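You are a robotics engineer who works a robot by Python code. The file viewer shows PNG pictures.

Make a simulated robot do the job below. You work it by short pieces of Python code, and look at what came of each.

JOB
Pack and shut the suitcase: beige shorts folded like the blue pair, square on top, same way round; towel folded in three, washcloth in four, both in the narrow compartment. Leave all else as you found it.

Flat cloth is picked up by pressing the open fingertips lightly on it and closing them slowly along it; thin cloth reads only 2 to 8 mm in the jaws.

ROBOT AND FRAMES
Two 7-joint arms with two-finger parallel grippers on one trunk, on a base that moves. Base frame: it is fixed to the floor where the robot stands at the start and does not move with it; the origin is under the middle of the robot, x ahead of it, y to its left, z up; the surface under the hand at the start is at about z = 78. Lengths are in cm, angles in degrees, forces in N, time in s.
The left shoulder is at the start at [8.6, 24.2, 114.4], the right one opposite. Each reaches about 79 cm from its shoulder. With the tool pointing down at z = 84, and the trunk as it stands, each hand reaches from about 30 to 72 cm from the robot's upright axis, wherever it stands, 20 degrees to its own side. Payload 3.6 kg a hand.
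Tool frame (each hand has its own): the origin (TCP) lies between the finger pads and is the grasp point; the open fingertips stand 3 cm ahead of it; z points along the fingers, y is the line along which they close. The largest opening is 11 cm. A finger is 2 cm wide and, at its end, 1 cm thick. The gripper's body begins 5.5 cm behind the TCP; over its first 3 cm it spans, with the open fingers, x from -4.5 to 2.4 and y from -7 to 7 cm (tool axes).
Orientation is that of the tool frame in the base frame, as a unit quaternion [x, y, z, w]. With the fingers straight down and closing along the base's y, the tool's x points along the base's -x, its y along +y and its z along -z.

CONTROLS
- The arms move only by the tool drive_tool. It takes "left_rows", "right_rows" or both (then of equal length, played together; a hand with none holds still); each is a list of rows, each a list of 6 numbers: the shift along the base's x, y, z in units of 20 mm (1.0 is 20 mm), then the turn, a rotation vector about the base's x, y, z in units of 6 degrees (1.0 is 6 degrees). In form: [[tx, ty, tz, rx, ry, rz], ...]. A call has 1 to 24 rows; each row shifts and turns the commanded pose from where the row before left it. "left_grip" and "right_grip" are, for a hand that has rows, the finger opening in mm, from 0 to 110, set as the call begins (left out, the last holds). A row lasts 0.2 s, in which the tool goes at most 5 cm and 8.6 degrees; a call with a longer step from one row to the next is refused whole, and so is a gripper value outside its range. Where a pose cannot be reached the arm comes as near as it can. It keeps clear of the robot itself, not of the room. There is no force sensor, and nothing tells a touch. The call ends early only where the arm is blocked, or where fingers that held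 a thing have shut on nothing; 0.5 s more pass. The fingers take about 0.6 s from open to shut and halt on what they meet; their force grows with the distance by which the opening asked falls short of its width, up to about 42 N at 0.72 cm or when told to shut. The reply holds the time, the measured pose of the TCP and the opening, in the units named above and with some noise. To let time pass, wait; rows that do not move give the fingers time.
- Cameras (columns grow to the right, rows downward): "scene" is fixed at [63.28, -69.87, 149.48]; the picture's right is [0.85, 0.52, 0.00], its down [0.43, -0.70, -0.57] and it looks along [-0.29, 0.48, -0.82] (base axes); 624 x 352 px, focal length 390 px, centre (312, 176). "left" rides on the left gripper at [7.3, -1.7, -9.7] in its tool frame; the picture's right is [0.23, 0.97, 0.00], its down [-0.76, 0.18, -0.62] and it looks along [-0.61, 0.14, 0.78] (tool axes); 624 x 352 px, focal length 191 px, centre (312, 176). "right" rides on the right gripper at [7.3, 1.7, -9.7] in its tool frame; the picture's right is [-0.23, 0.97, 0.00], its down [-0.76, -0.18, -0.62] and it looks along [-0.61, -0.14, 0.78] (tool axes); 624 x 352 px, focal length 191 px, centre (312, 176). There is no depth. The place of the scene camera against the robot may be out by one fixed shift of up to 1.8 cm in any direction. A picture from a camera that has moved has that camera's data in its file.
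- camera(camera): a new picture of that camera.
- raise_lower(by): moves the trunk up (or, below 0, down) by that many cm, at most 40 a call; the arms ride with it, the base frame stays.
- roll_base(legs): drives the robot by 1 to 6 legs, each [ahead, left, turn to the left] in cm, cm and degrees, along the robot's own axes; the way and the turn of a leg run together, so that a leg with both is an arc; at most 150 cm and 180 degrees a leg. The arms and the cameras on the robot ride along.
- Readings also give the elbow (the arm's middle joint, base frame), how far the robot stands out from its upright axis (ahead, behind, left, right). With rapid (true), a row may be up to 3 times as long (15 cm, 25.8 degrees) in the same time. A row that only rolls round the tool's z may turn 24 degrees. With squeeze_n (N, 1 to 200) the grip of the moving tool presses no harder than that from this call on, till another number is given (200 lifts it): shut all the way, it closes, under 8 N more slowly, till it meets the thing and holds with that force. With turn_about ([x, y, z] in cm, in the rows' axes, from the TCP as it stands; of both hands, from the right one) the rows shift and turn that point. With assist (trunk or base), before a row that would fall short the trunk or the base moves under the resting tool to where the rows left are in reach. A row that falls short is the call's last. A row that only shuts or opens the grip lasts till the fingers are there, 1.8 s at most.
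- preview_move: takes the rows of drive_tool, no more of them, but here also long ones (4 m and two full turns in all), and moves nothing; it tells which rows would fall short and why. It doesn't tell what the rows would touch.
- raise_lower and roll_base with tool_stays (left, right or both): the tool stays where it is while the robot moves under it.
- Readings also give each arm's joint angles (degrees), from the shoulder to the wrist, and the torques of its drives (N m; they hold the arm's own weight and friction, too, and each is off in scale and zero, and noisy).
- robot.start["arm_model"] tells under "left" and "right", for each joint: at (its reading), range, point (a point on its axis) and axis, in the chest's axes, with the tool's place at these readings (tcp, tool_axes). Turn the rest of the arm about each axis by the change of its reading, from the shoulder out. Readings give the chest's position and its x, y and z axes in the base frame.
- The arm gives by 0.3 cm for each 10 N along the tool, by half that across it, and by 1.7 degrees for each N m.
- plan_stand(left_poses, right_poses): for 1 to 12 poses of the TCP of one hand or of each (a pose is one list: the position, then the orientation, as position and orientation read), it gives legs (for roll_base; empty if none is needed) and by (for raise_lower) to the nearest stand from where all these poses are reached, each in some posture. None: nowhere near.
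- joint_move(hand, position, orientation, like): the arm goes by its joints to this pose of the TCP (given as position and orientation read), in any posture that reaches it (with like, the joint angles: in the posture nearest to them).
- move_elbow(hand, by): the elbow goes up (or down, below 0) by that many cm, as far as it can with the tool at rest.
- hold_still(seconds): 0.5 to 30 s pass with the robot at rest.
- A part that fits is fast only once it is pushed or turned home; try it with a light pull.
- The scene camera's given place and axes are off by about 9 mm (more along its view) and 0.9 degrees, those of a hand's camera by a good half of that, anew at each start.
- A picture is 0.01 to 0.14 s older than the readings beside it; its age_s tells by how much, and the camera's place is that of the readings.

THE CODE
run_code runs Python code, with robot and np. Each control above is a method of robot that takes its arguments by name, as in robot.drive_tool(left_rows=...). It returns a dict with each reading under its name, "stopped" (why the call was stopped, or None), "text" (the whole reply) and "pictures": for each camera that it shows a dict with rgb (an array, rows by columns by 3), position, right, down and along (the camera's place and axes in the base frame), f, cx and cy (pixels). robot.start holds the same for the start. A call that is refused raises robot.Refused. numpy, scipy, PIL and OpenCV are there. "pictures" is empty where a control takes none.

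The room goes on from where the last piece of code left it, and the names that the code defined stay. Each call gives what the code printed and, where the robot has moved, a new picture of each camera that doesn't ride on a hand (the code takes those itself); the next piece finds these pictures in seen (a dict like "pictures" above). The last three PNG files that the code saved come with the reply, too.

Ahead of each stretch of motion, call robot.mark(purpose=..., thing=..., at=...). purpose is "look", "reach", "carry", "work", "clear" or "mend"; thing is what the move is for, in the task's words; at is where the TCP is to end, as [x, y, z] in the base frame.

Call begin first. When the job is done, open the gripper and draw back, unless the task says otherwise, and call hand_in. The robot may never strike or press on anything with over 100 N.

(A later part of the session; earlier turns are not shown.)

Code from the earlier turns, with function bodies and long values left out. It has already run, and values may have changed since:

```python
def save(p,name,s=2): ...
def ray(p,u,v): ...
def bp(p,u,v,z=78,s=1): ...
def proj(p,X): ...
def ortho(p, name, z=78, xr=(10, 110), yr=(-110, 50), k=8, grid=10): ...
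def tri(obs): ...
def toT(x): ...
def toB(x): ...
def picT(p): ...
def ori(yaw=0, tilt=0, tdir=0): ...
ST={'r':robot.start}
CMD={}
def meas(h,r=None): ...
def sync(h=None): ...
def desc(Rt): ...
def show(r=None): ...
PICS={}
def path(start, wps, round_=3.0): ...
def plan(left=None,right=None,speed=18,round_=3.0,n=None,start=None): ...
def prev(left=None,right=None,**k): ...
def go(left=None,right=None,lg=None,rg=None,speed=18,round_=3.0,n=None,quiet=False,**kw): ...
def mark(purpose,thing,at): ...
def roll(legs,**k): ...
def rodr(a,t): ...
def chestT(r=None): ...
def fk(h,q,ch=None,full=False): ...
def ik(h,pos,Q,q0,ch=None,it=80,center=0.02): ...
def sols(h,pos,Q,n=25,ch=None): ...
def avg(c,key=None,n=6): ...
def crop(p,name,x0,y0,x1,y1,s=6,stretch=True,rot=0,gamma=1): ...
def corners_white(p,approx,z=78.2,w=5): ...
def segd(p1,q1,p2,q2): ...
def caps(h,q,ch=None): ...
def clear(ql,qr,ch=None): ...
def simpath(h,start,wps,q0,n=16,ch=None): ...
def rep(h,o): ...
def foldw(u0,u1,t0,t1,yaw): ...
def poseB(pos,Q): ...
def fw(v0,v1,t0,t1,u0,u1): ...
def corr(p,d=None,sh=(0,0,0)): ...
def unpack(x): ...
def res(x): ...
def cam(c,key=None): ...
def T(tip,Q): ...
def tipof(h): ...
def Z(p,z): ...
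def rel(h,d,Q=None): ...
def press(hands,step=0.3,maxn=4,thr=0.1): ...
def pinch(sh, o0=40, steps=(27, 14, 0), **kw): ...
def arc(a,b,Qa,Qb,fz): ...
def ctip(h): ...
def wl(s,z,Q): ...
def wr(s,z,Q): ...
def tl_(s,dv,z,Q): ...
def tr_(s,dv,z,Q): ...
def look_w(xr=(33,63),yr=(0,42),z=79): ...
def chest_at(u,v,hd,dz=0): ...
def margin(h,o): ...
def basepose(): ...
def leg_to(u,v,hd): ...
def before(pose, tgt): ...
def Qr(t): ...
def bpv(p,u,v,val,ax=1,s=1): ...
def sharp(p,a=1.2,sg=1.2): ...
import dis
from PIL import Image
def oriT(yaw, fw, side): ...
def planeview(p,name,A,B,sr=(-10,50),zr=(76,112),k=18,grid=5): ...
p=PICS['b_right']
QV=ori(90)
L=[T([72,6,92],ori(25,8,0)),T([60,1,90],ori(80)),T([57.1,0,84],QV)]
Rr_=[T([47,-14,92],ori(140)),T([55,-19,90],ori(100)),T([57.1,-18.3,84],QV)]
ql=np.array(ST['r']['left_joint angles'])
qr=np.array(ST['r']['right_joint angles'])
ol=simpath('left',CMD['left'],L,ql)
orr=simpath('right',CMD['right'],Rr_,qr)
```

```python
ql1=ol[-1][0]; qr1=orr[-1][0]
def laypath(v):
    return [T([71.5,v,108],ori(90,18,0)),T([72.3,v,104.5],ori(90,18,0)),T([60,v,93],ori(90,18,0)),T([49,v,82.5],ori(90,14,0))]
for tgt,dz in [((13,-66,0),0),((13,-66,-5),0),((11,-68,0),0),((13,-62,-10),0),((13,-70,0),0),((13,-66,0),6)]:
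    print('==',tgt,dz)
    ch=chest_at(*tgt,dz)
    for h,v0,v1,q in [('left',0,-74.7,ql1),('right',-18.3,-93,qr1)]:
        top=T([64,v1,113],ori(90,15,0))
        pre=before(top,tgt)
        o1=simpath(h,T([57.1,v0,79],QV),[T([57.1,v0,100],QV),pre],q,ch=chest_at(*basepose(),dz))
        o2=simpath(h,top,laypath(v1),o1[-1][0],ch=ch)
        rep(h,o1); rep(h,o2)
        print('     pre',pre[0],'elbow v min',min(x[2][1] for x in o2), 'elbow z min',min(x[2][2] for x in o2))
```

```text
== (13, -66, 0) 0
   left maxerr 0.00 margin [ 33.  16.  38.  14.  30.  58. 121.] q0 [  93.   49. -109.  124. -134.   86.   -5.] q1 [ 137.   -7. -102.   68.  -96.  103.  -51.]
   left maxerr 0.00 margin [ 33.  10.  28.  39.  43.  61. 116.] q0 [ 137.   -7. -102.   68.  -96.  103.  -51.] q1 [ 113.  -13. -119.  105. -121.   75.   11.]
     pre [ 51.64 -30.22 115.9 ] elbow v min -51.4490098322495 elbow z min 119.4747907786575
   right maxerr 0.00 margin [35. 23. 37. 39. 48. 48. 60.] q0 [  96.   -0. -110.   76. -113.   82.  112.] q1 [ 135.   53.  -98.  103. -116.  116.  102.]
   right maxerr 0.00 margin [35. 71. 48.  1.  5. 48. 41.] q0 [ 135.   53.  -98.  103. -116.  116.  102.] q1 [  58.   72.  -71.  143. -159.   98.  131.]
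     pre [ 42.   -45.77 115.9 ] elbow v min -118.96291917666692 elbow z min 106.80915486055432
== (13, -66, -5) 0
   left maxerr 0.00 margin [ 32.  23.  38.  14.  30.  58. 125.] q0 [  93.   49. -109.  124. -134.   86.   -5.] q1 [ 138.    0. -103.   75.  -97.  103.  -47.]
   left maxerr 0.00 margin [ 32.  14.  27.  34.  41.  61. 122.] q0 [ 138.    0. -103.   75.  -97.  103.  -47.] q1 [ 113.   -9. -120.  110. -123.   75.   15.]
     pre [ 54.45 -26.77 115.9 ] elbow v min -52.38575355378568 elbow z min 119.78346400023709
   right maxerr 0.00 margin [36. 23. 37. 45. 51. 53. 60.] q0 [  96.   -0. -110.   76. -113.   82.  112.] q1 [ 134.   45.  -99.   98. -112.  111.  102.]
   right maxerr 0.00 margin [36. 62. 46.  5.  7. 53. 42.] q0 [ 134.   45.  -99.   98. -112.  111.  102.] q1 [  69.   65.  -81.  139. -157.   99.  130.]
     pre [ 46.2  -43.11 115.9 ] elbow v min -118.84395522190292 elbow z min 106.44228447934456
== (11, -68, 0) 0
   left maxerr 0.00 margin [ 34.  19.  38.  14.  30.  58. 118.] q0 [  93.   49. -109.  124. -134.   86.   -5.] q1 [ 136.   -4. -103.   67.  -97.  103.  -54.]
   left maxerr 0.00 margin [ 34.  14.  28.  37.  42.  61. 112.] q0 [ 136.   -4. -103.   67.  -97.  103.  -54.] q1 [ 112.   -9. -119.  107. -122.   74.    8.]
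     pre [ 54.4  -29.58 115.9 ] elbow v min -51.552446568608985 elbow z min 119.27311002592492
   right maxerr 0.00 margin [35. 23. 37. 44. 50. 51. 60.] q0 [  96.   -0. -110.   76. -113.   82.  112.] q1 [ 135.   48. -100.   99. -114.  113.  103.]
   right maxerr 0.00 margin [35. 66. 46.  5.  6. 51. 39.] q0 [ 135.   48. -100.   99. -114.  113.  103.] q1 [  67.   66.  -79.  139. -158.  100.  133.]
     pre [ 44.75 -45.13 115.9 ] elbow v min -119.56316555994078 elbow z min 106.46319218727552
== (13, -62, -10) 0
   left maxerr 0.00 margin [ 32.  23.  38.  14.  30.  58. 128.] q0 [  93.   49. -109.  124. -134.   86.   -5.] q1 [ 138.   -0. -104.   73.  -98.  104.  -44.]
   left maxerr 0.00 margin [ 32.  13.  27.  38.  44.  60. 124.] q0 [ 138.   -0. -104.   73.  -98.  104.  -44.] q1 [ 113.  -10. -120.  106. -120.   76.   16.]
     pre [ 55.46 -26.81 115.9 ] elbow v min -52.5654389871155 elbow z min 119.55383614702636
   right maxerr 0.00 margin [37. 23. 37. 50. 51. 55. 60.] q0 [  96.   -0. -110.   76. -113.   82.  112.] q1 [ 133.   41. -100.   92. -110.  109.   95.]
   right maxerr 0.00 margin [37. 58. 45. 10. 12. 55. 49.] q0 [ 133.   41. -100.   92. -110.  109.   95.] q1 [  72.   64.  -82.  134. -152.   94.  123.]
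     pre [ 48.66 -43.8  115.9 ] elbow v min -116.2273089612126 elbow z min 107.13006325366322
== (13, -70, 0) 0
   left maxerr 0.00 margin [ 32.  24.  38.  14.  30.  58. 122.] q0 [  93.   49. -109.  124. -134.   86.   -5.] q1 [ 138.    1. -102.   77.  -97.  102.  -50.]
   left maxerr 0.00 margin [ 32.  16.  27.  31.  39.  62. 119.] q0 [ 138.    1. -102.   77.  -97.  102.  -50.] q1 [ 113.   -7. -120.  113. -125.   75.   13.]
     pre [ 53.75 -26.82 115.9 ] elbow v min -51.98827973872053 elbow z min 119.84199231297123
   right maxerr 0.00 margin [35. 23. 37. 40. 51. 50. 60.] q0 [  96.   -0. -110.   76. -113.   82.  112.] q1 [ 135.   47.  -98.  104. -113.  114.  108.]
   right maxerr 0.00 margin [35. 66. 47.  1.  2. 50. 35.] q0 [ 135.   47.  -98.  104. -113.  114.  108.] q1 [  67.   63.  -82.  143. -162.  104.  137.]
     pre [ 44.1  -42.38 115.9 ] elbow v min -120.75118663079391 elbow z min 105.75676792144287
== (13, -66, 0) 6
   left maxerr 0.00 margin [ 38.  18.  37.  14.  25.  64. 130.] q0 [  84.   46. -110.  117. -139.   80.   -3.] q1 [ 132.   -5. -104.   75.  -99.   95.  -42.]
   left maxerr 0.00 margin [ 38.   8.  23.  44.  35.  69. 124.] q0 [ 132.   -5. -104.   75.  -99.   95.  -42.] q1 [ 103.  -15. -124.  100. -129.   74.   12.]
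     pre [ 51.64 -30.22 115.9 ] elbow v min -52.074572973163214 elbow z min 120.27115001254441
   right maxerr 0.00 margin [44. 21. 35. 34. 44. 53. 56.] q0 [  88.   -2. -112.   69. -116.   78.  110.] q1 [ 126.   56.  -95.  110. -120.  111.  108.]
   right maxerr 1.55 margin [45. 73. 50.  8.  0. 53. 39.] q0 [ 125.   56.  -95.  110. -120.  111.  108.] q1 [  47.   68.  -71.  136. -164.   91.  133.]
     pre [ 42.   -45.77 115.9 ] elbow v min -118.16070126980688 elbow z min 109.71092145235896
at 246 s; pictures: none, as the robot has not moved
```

```python
mark('reach','beige shorts',T([57.1,0,79],QV)[0])
go(left=L,right=Rr_,lg=85,rg=85,speed=18,round_=5)
pl=avg('left','l_j',3); pr=avg('right','r_j',3); p=avg('scene','s_j',3)
ortho(pl,'o1.png',z=79,xr=(32,90),yr=(-28,14),k=18,grid=5)
ortho(pr,'o2.png',z=79,xr=(32,90),yr=(-28,14),k=18,grid=5)
save(p,'s.png')
```

```text
t 249.7 stopped None base [13.55  3.63] -31.9 chest [ 18.97   0.37 114.62]
  left [57.09  0.02 87.02] yaw 89.9 tilt 0.2 dir 100 open 8.53 J [96.5, 51.0, -102.3, 127.1, -130.3, 95.1, -9.5] elb [ 63.64  27.61 112.  ]
  right [ 57.02 -18.14  87.11] yaw 89.9 tilt 0.1 dir 55 open 8.51 J [85.0, 3.0, -84.2, 79.6, -143.0, 112.0, 97.3] elb [ 34.12 -36.05 106.01]
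at 250 s; pictures: scene, o1.png, o2.png, s.png
```

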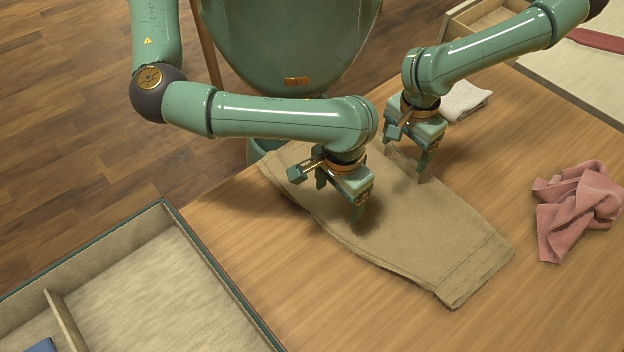

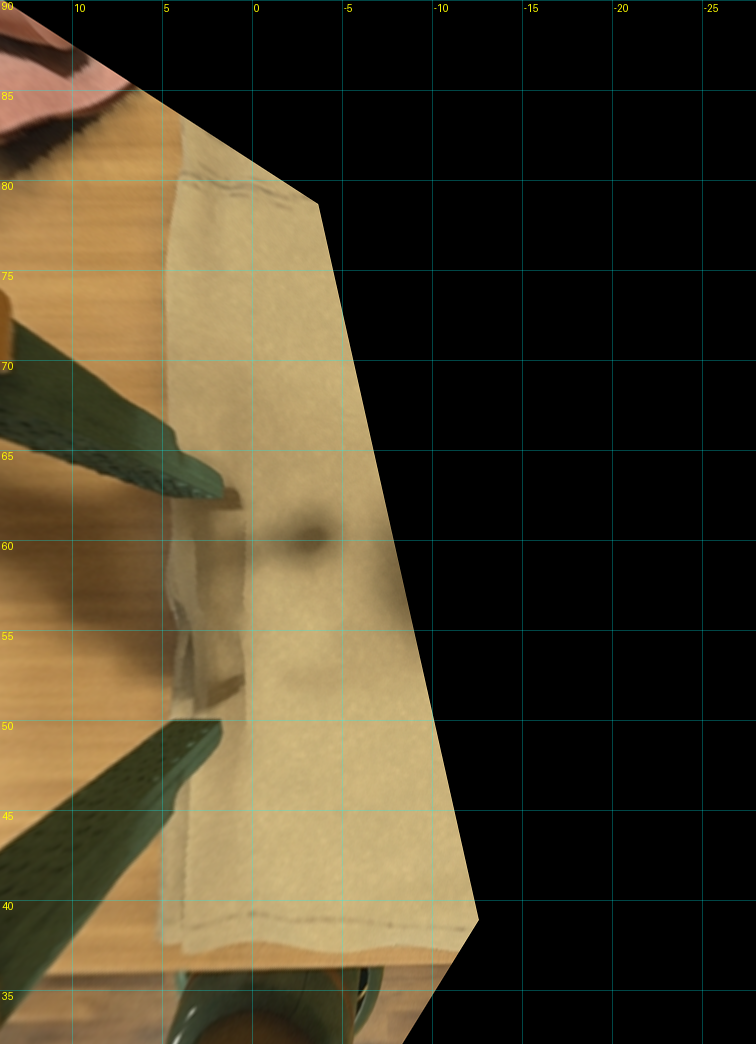

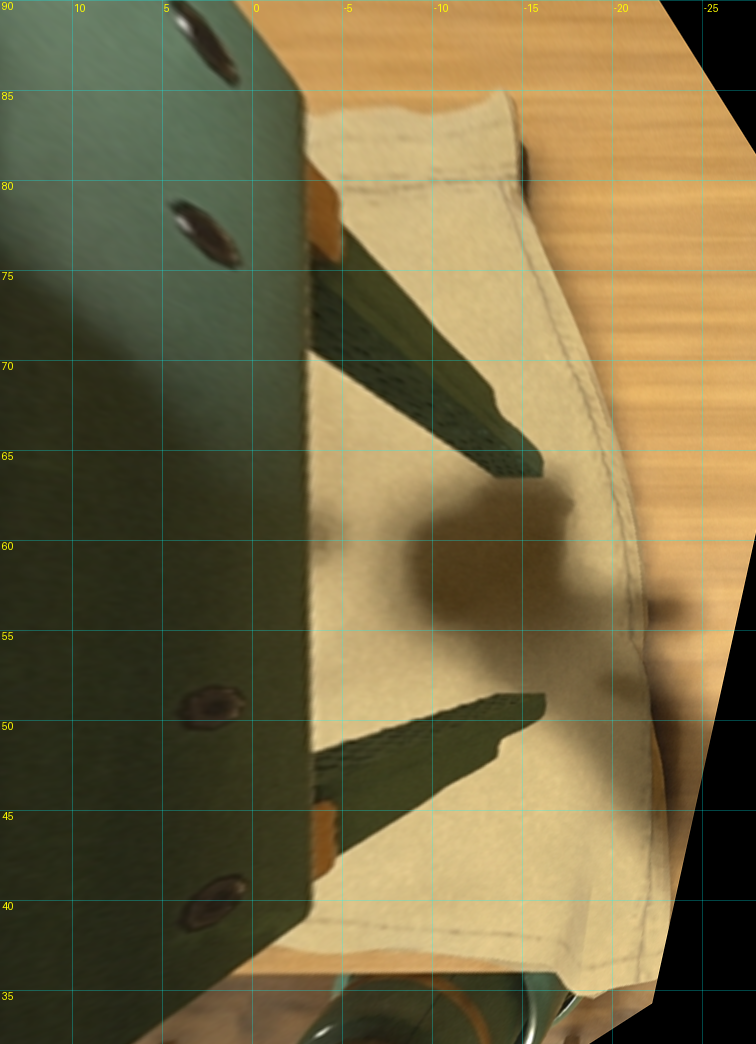

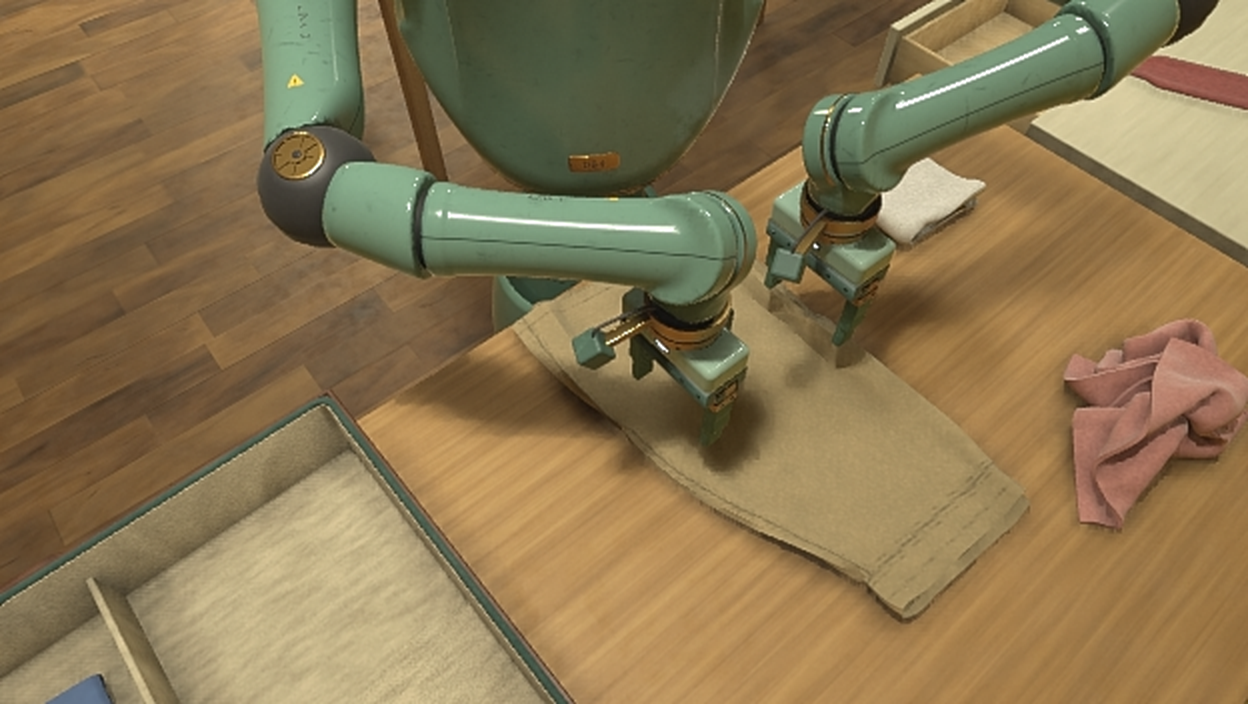

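```python
go(left=[T([56.9,-0.2,79.3],QV)],right=[T([56.9,-18.4,79.5],QV)],speed=10,quiet=True)
print(tipof('left'),tipof('right'))
press(['left','right'],0.35,5,0.2)
pl=avg('left','l_k',2); pr=avg('right','r_k',2); save(pl,'l.png'); save(pr,'r.png')
```

```text
[56.86 -0.11 79.37] [ 56.83 -18.27  79.57]
left tip [56.9  -0.1  78.97] dz 0.02 [12.02, 1.47, 5.31, 1.95, 0.06, -0.06, -0.06]
right tip [ 56.84 -18.29  79.2 ] dz 0.05 [14.18, -1.98, 6.87, 1.81, -0.07, 0.02, -0.06]
left tip [56.87 -0.2  78.59] dz -0.01 [12.09, 1.04, 5.61, 1.95, 0.08, -0.1, -0.02]
right tip [ 56.85 -18.25  78.86] dz 0.06 [14.63, -1.98, 7.55, 1.87, -0.12, -0.03, 0.0]
left tip [56.87 -0.19 78.37] dz 0.12 [11.88, 0.96, 4.76, 1.38, 0.09, -0.12, -0.13]
right tip [ 56.81 -18.25  78.57] dz 0.12 [14.11, -2.44, 6.97, 1.19, 0.04, 0.03, -0.08]
left tip [56.86 -0.18 78.27] dz 0.37 [8.34, 0.71, 3.47, 1.52, 0.22, -0.23, -0.07]
right tip [ 56.79 -18.27  78.45] dz 0.35 [12.66, -2.11, 5.31, 0.84, -0.01, -0.11, -0.08]
at 253 s; pictures: scene, l.png, r.png
```

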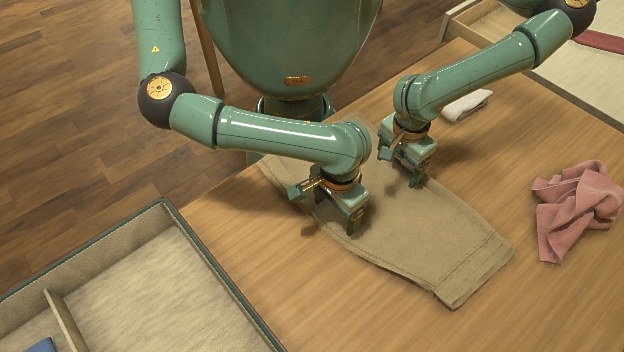

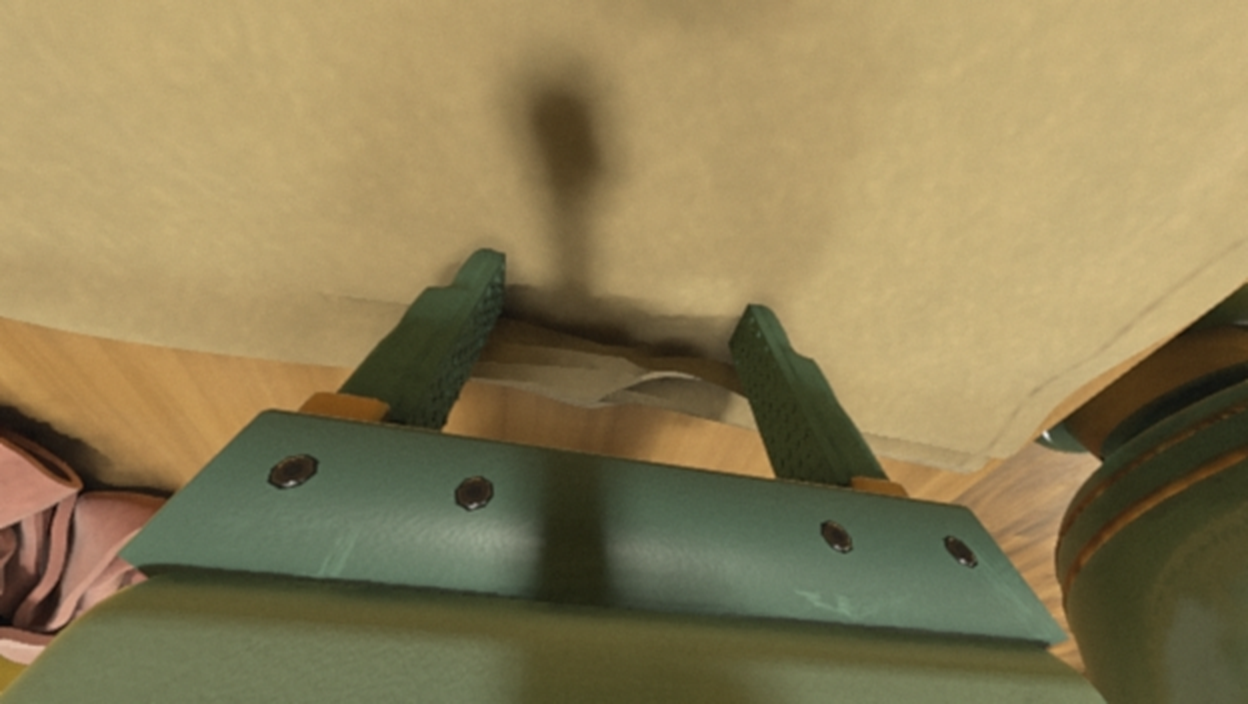

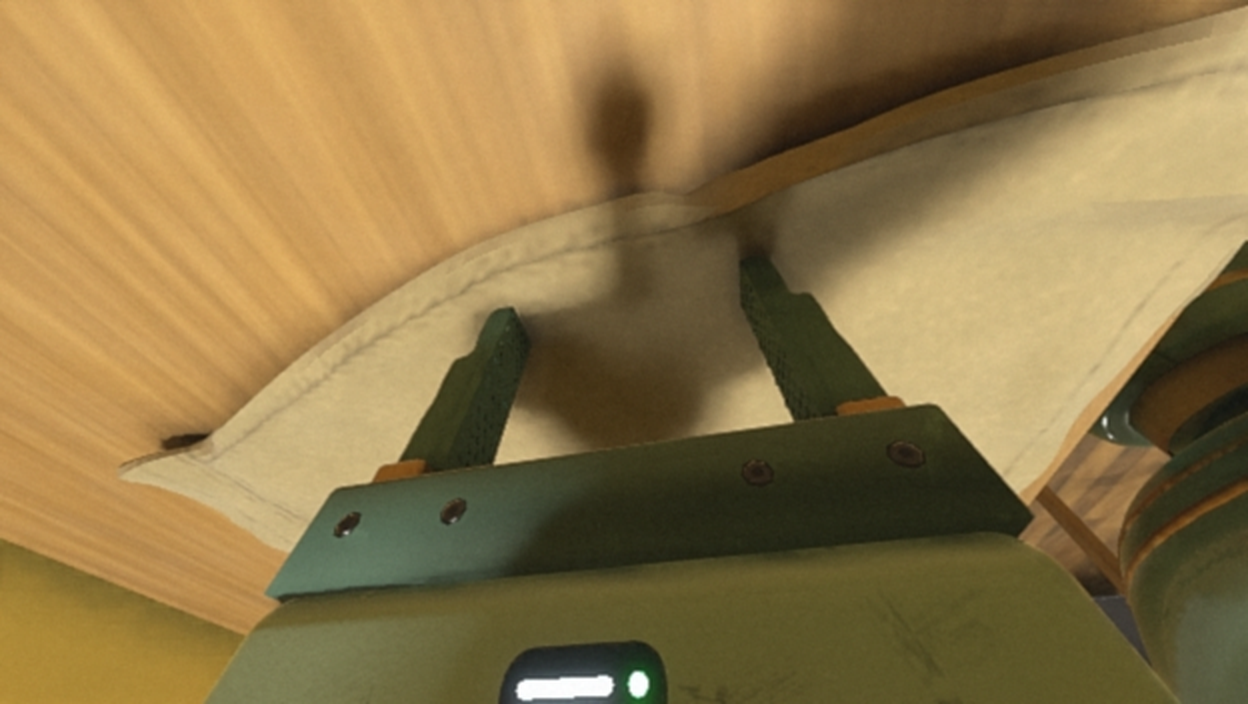

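```python
mark('work','beige shorts',CMD['left'][0])
ims=[]
for o in [66,46,26,0]:
    go(left=rel('left',[0,0,0]),right=rel('right',[0,0,0]),lg=o,rg=o,n=1,quiet=True)
    print(ST['r']['left_opening'],ST['r']['right_opening'],tipof('left'),tipof('right'))
    if o in (46,0):
        a=cam('left'); b=cam('right')
        ims.append(np.hstack([a['rgb'][40:240,170:450],b['rgb'][40:240,170:450]]))
im=np.vstack(ims).astype(np.uint8)
Image.fromarray(im).resize((im.shape[1]*2,im.shape[0]*2),Image.LANCZOS).save('m.png')
p=avg('scene','s_l',3); crop(sharp(p),'s.png',240,90,540,320,4)
```

```text
6.6 6.49 [56.84 -0.24 78.27] [ 56.8  -18.25  78.44]
4.46 4.55 [56.85 -0.24 78.28] [ 56.82 -18.25  78.45]
  dev right [-0.1   0.2   0.37] 0.2
2.55 2.65 [56.85 -0.24 78.28] [ 56.8  -18.2   78.47]
  dev left [-0.01 -0.06  0.43] 0.3
  dev right [-0.11  0.19  0.43] 0.3
0.92 1.06 [56.9  -0.27 78.33] [ 56.79 -18.21  78.53]
at 258 s; pictures: scene, m.png, s.png
```

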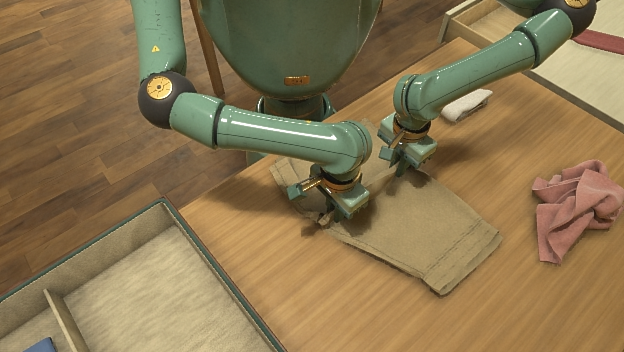

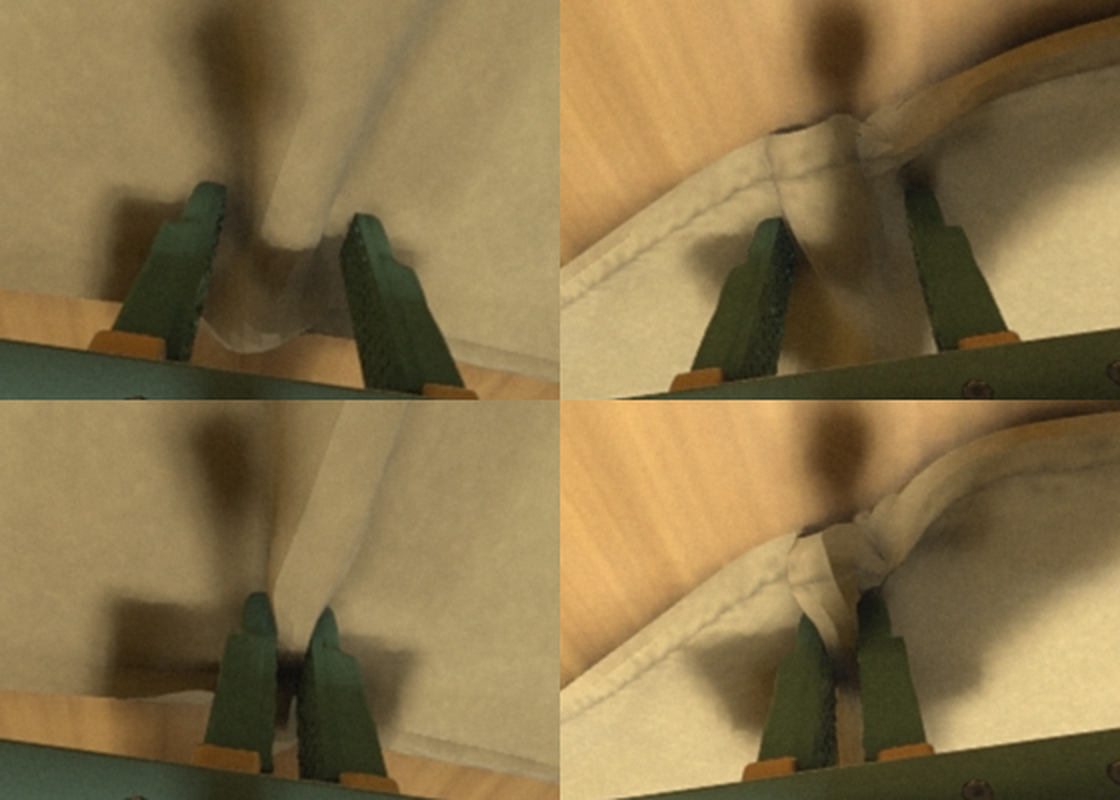

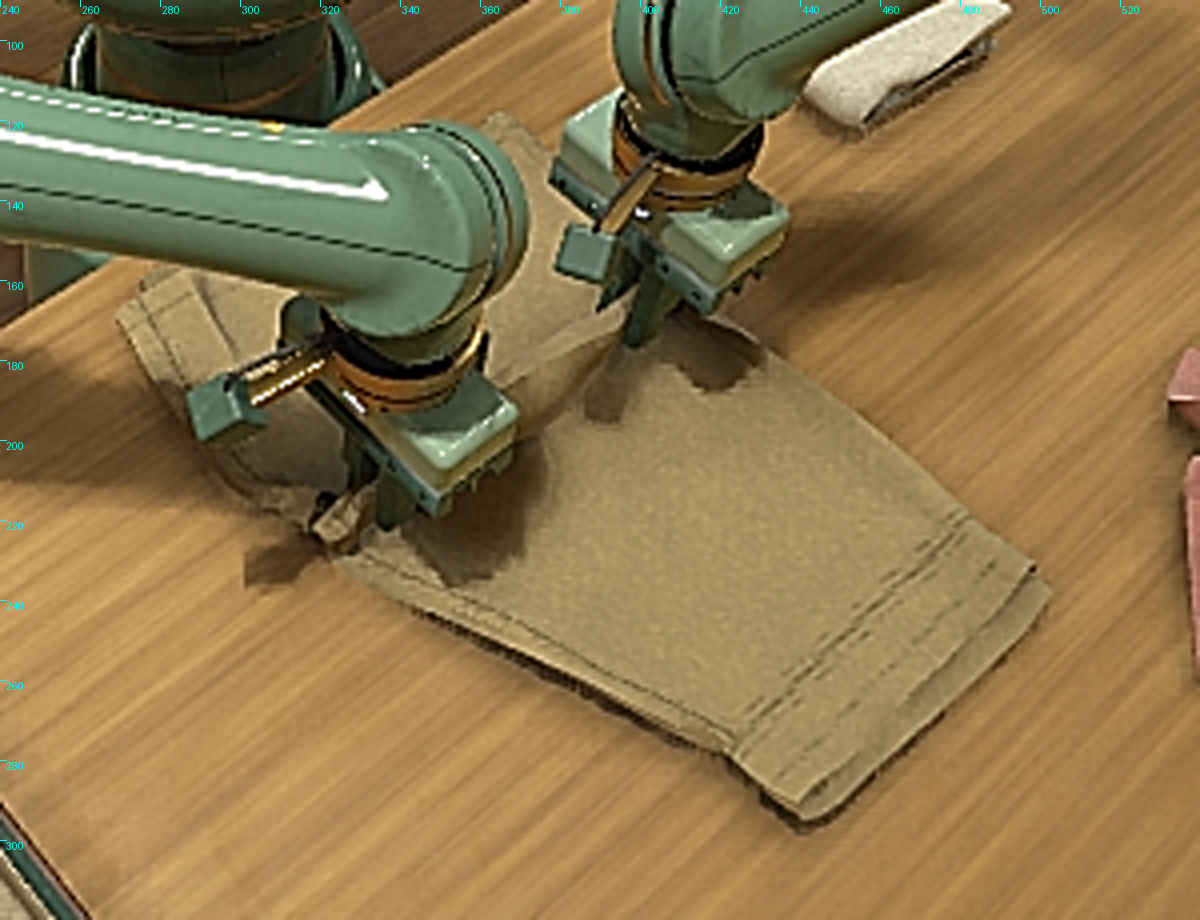

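```python
mark('carry','beige shorts',T([49,-74.7,82.5],QV)[0])
go(left=[T([56.9,0.0,89],QV)],right=[T([56.9,-18.7,89],QV)],speed=12)
a=cam('left','l_m'); b=cam('right','r_m'); p=cam('scene','s_m')
save(a,'l.png'); save(b,'r.png'); crop(sharp(p),'s.png',240,60,540,320,4)
```

```text
t 259.8 stopped None base [13.55  3.63] -31.9 chest [ 18.98   0.36 114.62]
  left [56.9  -0.04 92.03] yaw 89.9 tilt 0.2 dir -125 open 0.83 J [103.3, 51.9, -99.7, 129.5, -124.3, 99.7, -11.3] elb [ 63.66  27.9  114.8 ]
  right [ 56.84 -18.46  92.09] yaw 90.0 tilt 0.3 dir 118 open 0.94 J [92.4, 4.1, -85.0, 82.0, -136.3, 113.9, 97.9] elb [ 34.56 -36.96 110.02]
at 260 s; pictures: scene, l.png, r.png, s.png
```

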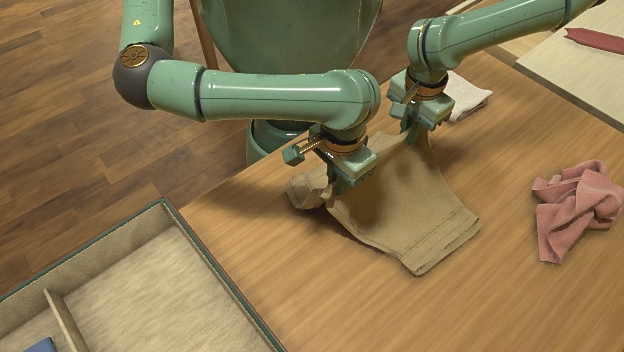

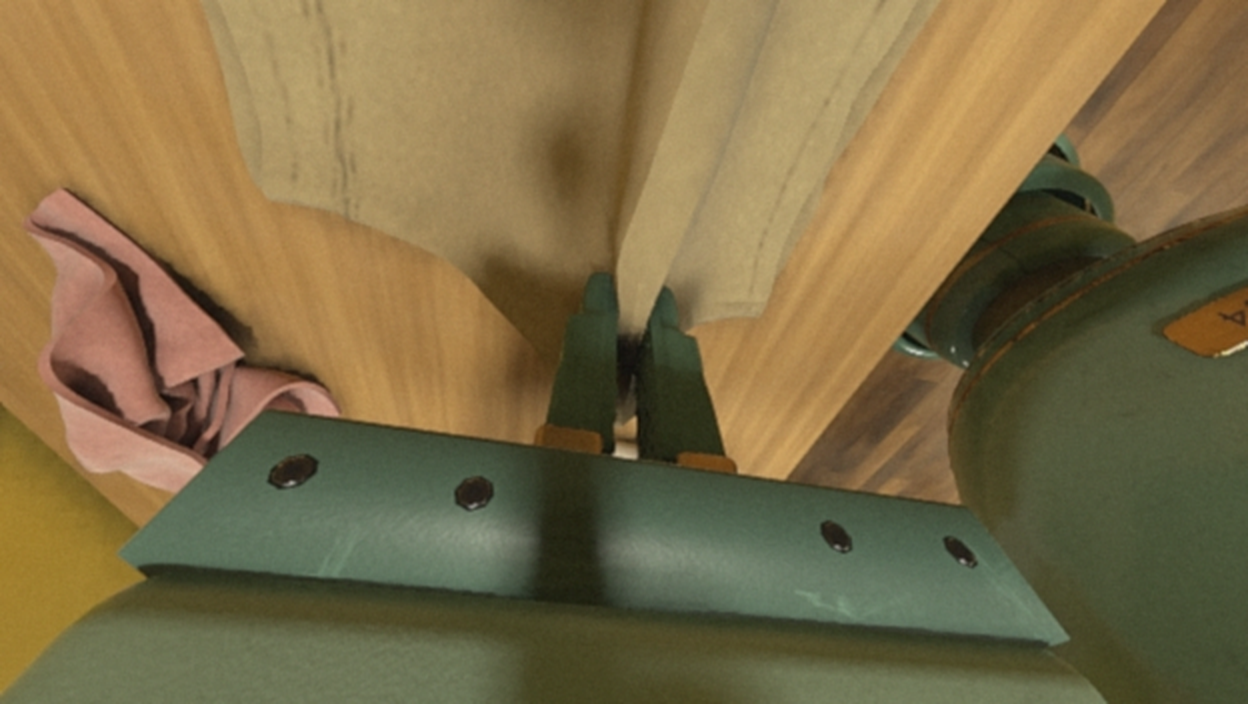

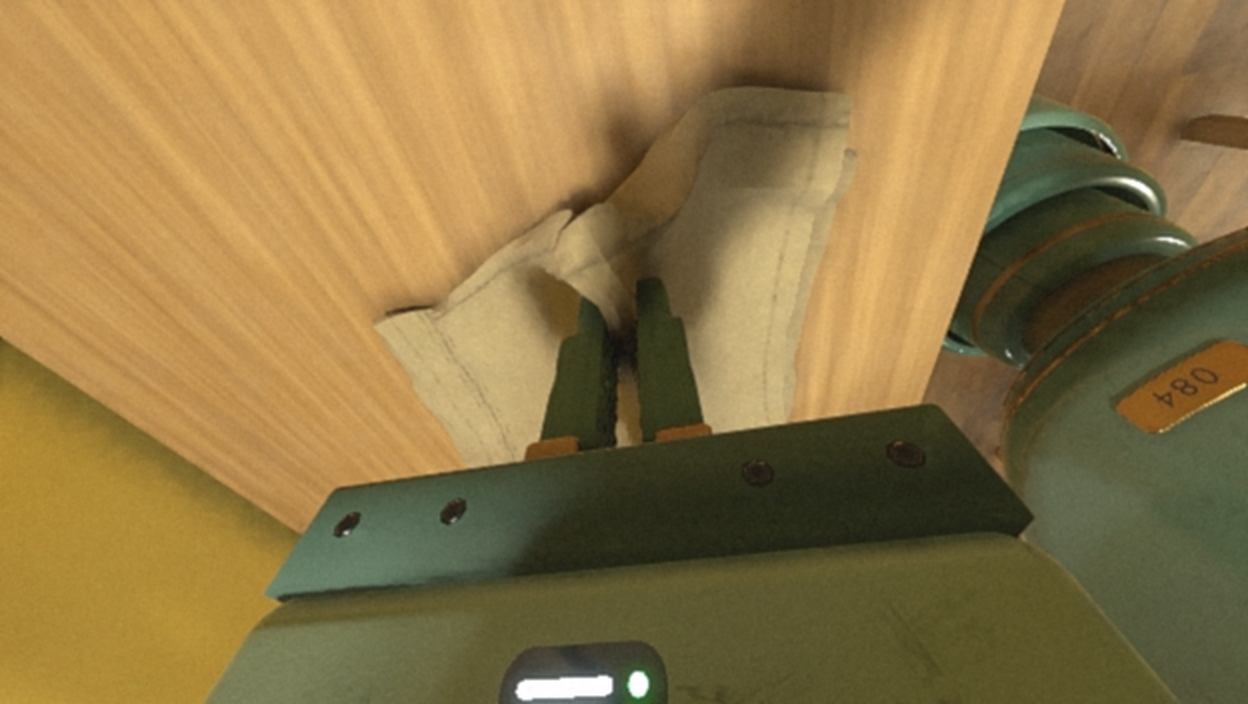

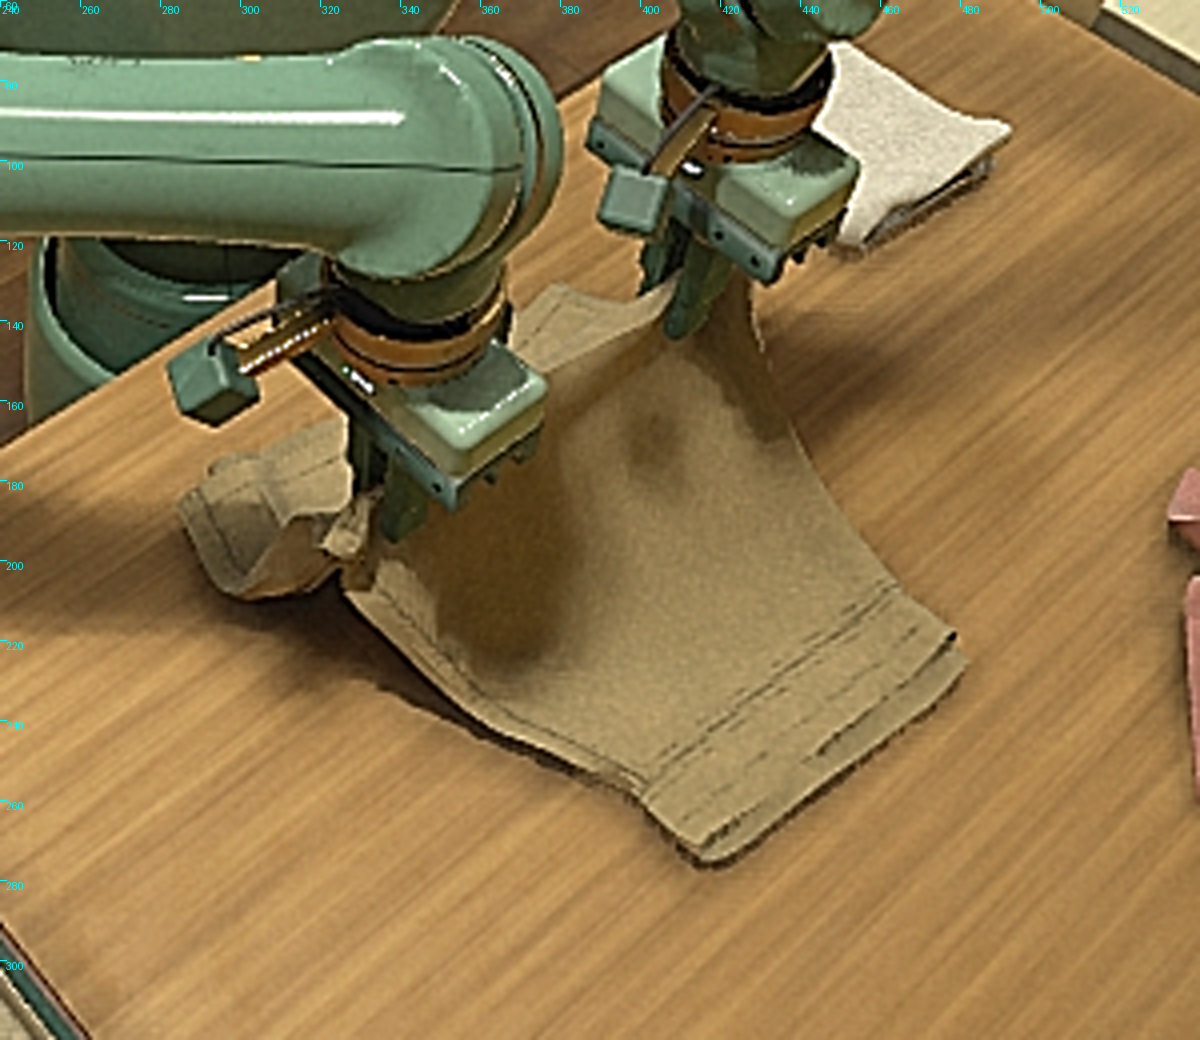

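```python
TG=(12.5,-62,-10)
Qt=ori(90,12,0)
preL=before(T([63,-74.6,115],Qt),TG); preR=before(T([63,-93.3,115],Qt),TG)
print(preL[0],preR[0])
L=[T([57,-1,106],ori(90,4,0)),T([56.5,-9,114.5],ori(84,8,-6)),preL]
Rr_=[T([57,-19.7,106],ori(90,4,0)),T([54.6,-27.6,114.5],ori(84,8,-6)),preR]
r=prev(left=L,right=Rr_)
if 'every row' in r['text']:
    go(left=L,right=Rr_,speed=16,round_=5)
    a=cam('left','l_n'); b=cam('right','r_n'); p=cam('scene','s_n')
    save(a,'l.png'); save(b,'r.png'); save(p,'s.png')
print(leg_to(*TG))
```

```text
[ 55.17 -26.6  117.93] [ 48.23 -43.96 117.93]
every row is in reach
t 263.5 stopped None base [13.55  3.64] -31.9 chest [ 18.94   0.38 114.72]
  left [ 55.08 -26.63 117.97] yaw 68.4 tilt 11.9 dir -23 open 0.83 J [132.9, -0.7, -94.1, 66.8, -110.0, 118.0, -52.4] elb [ 54.06   3.26 130.79]
  right [ 48.21 -43.84 117.91] yaw 68.1 tilt 12.1 dir -22 open 0.94 J [122.5, 39.3, -81.2, 86.5, -129.2, 130.8, 81.8] elb [ 18.85 -48.72 124.48]
[22.577142649585884, -62.06999780768171, 21.804857216184036]
at 264 s; pictures: scene, l.png, r.png, s.png
```

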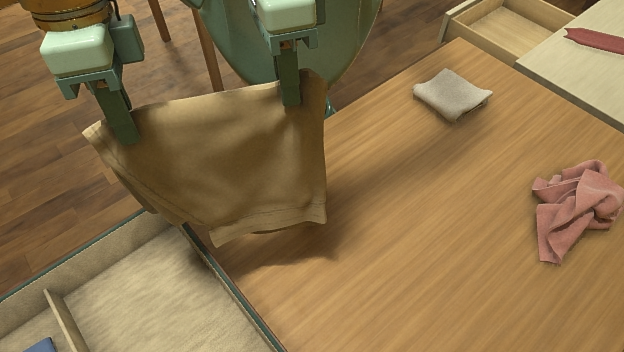

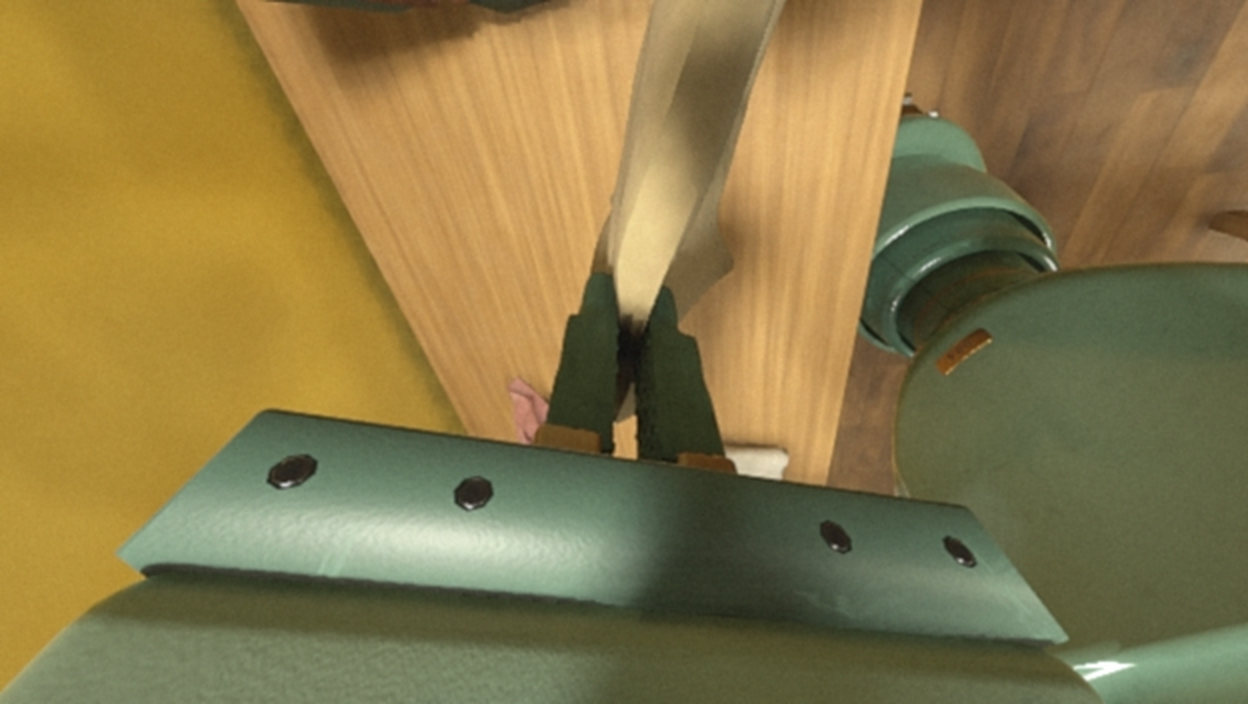

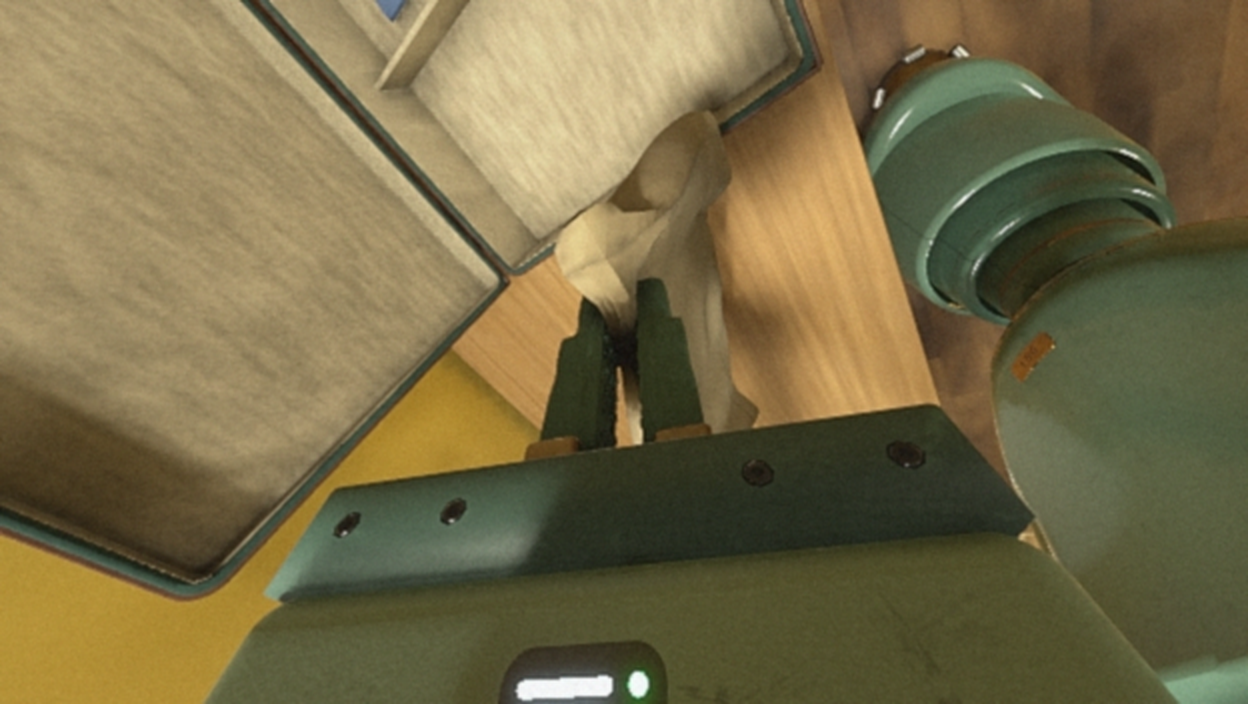

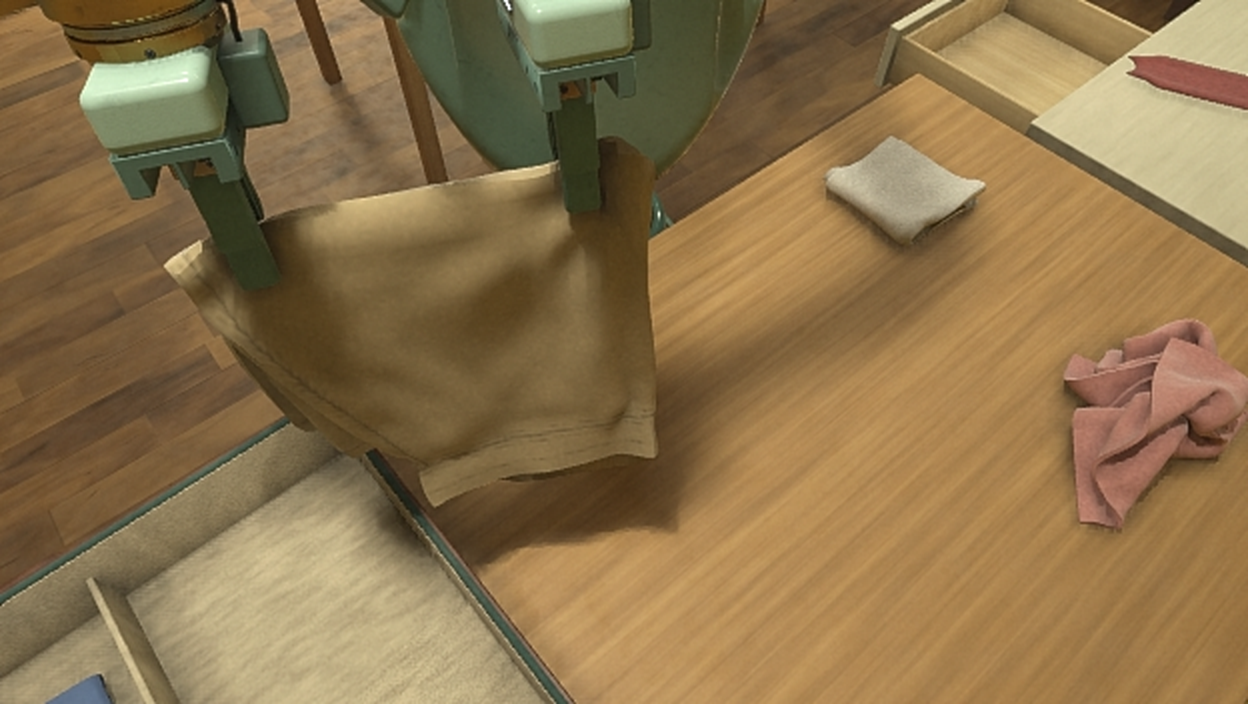

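```python
roll([leg_to(*TG)])
a=cam('left','l_o'); b=cam('right','r_o')
save(a,'l.png'); save(b,'r.png')
ortho(a,'o1.png',z=80,xr=(34,80),yr=(-108,-60),k=12,grid=5); ortho(b,'o2.png',z=80,xr=(34,80),yr=(-108,-60),k=12,grid=5)
Image.fromarray(np.hstack([np.array(Image.open('o1.png')),np.array(Image.open('o2.png'))])).save('m.png')
import os; os.remove('o1.png'); os.remove('o2.png')
save(a,'l.png'); save(b,'r.png')
```

```text
t 271.2 stopped None base [ 12.47 -62.31] -9.4 chest [ 19.14 -62.96 114.75]
  left [ 62.78 -74.28 117.99] yaw 90.4 tilt 11.9 dir 0 open 0.83 J [133.0, -0.8, -94.3, 66.6, -109.9, 118.1, -52.8] elb [ 50.51 -47.14 130.9 ]
  right [ 62.93 -92.85 117.96] yaw 90.2 tilt 12.0 dir -0 open 0.94 J [122.6, 39.4, -81.2, 86.5, -129.2, 130.9, 81.8] elb [  37.67 -108.45  124.5 ]
at 272 s; pictures: scene, m.png, l.png, r.png
```

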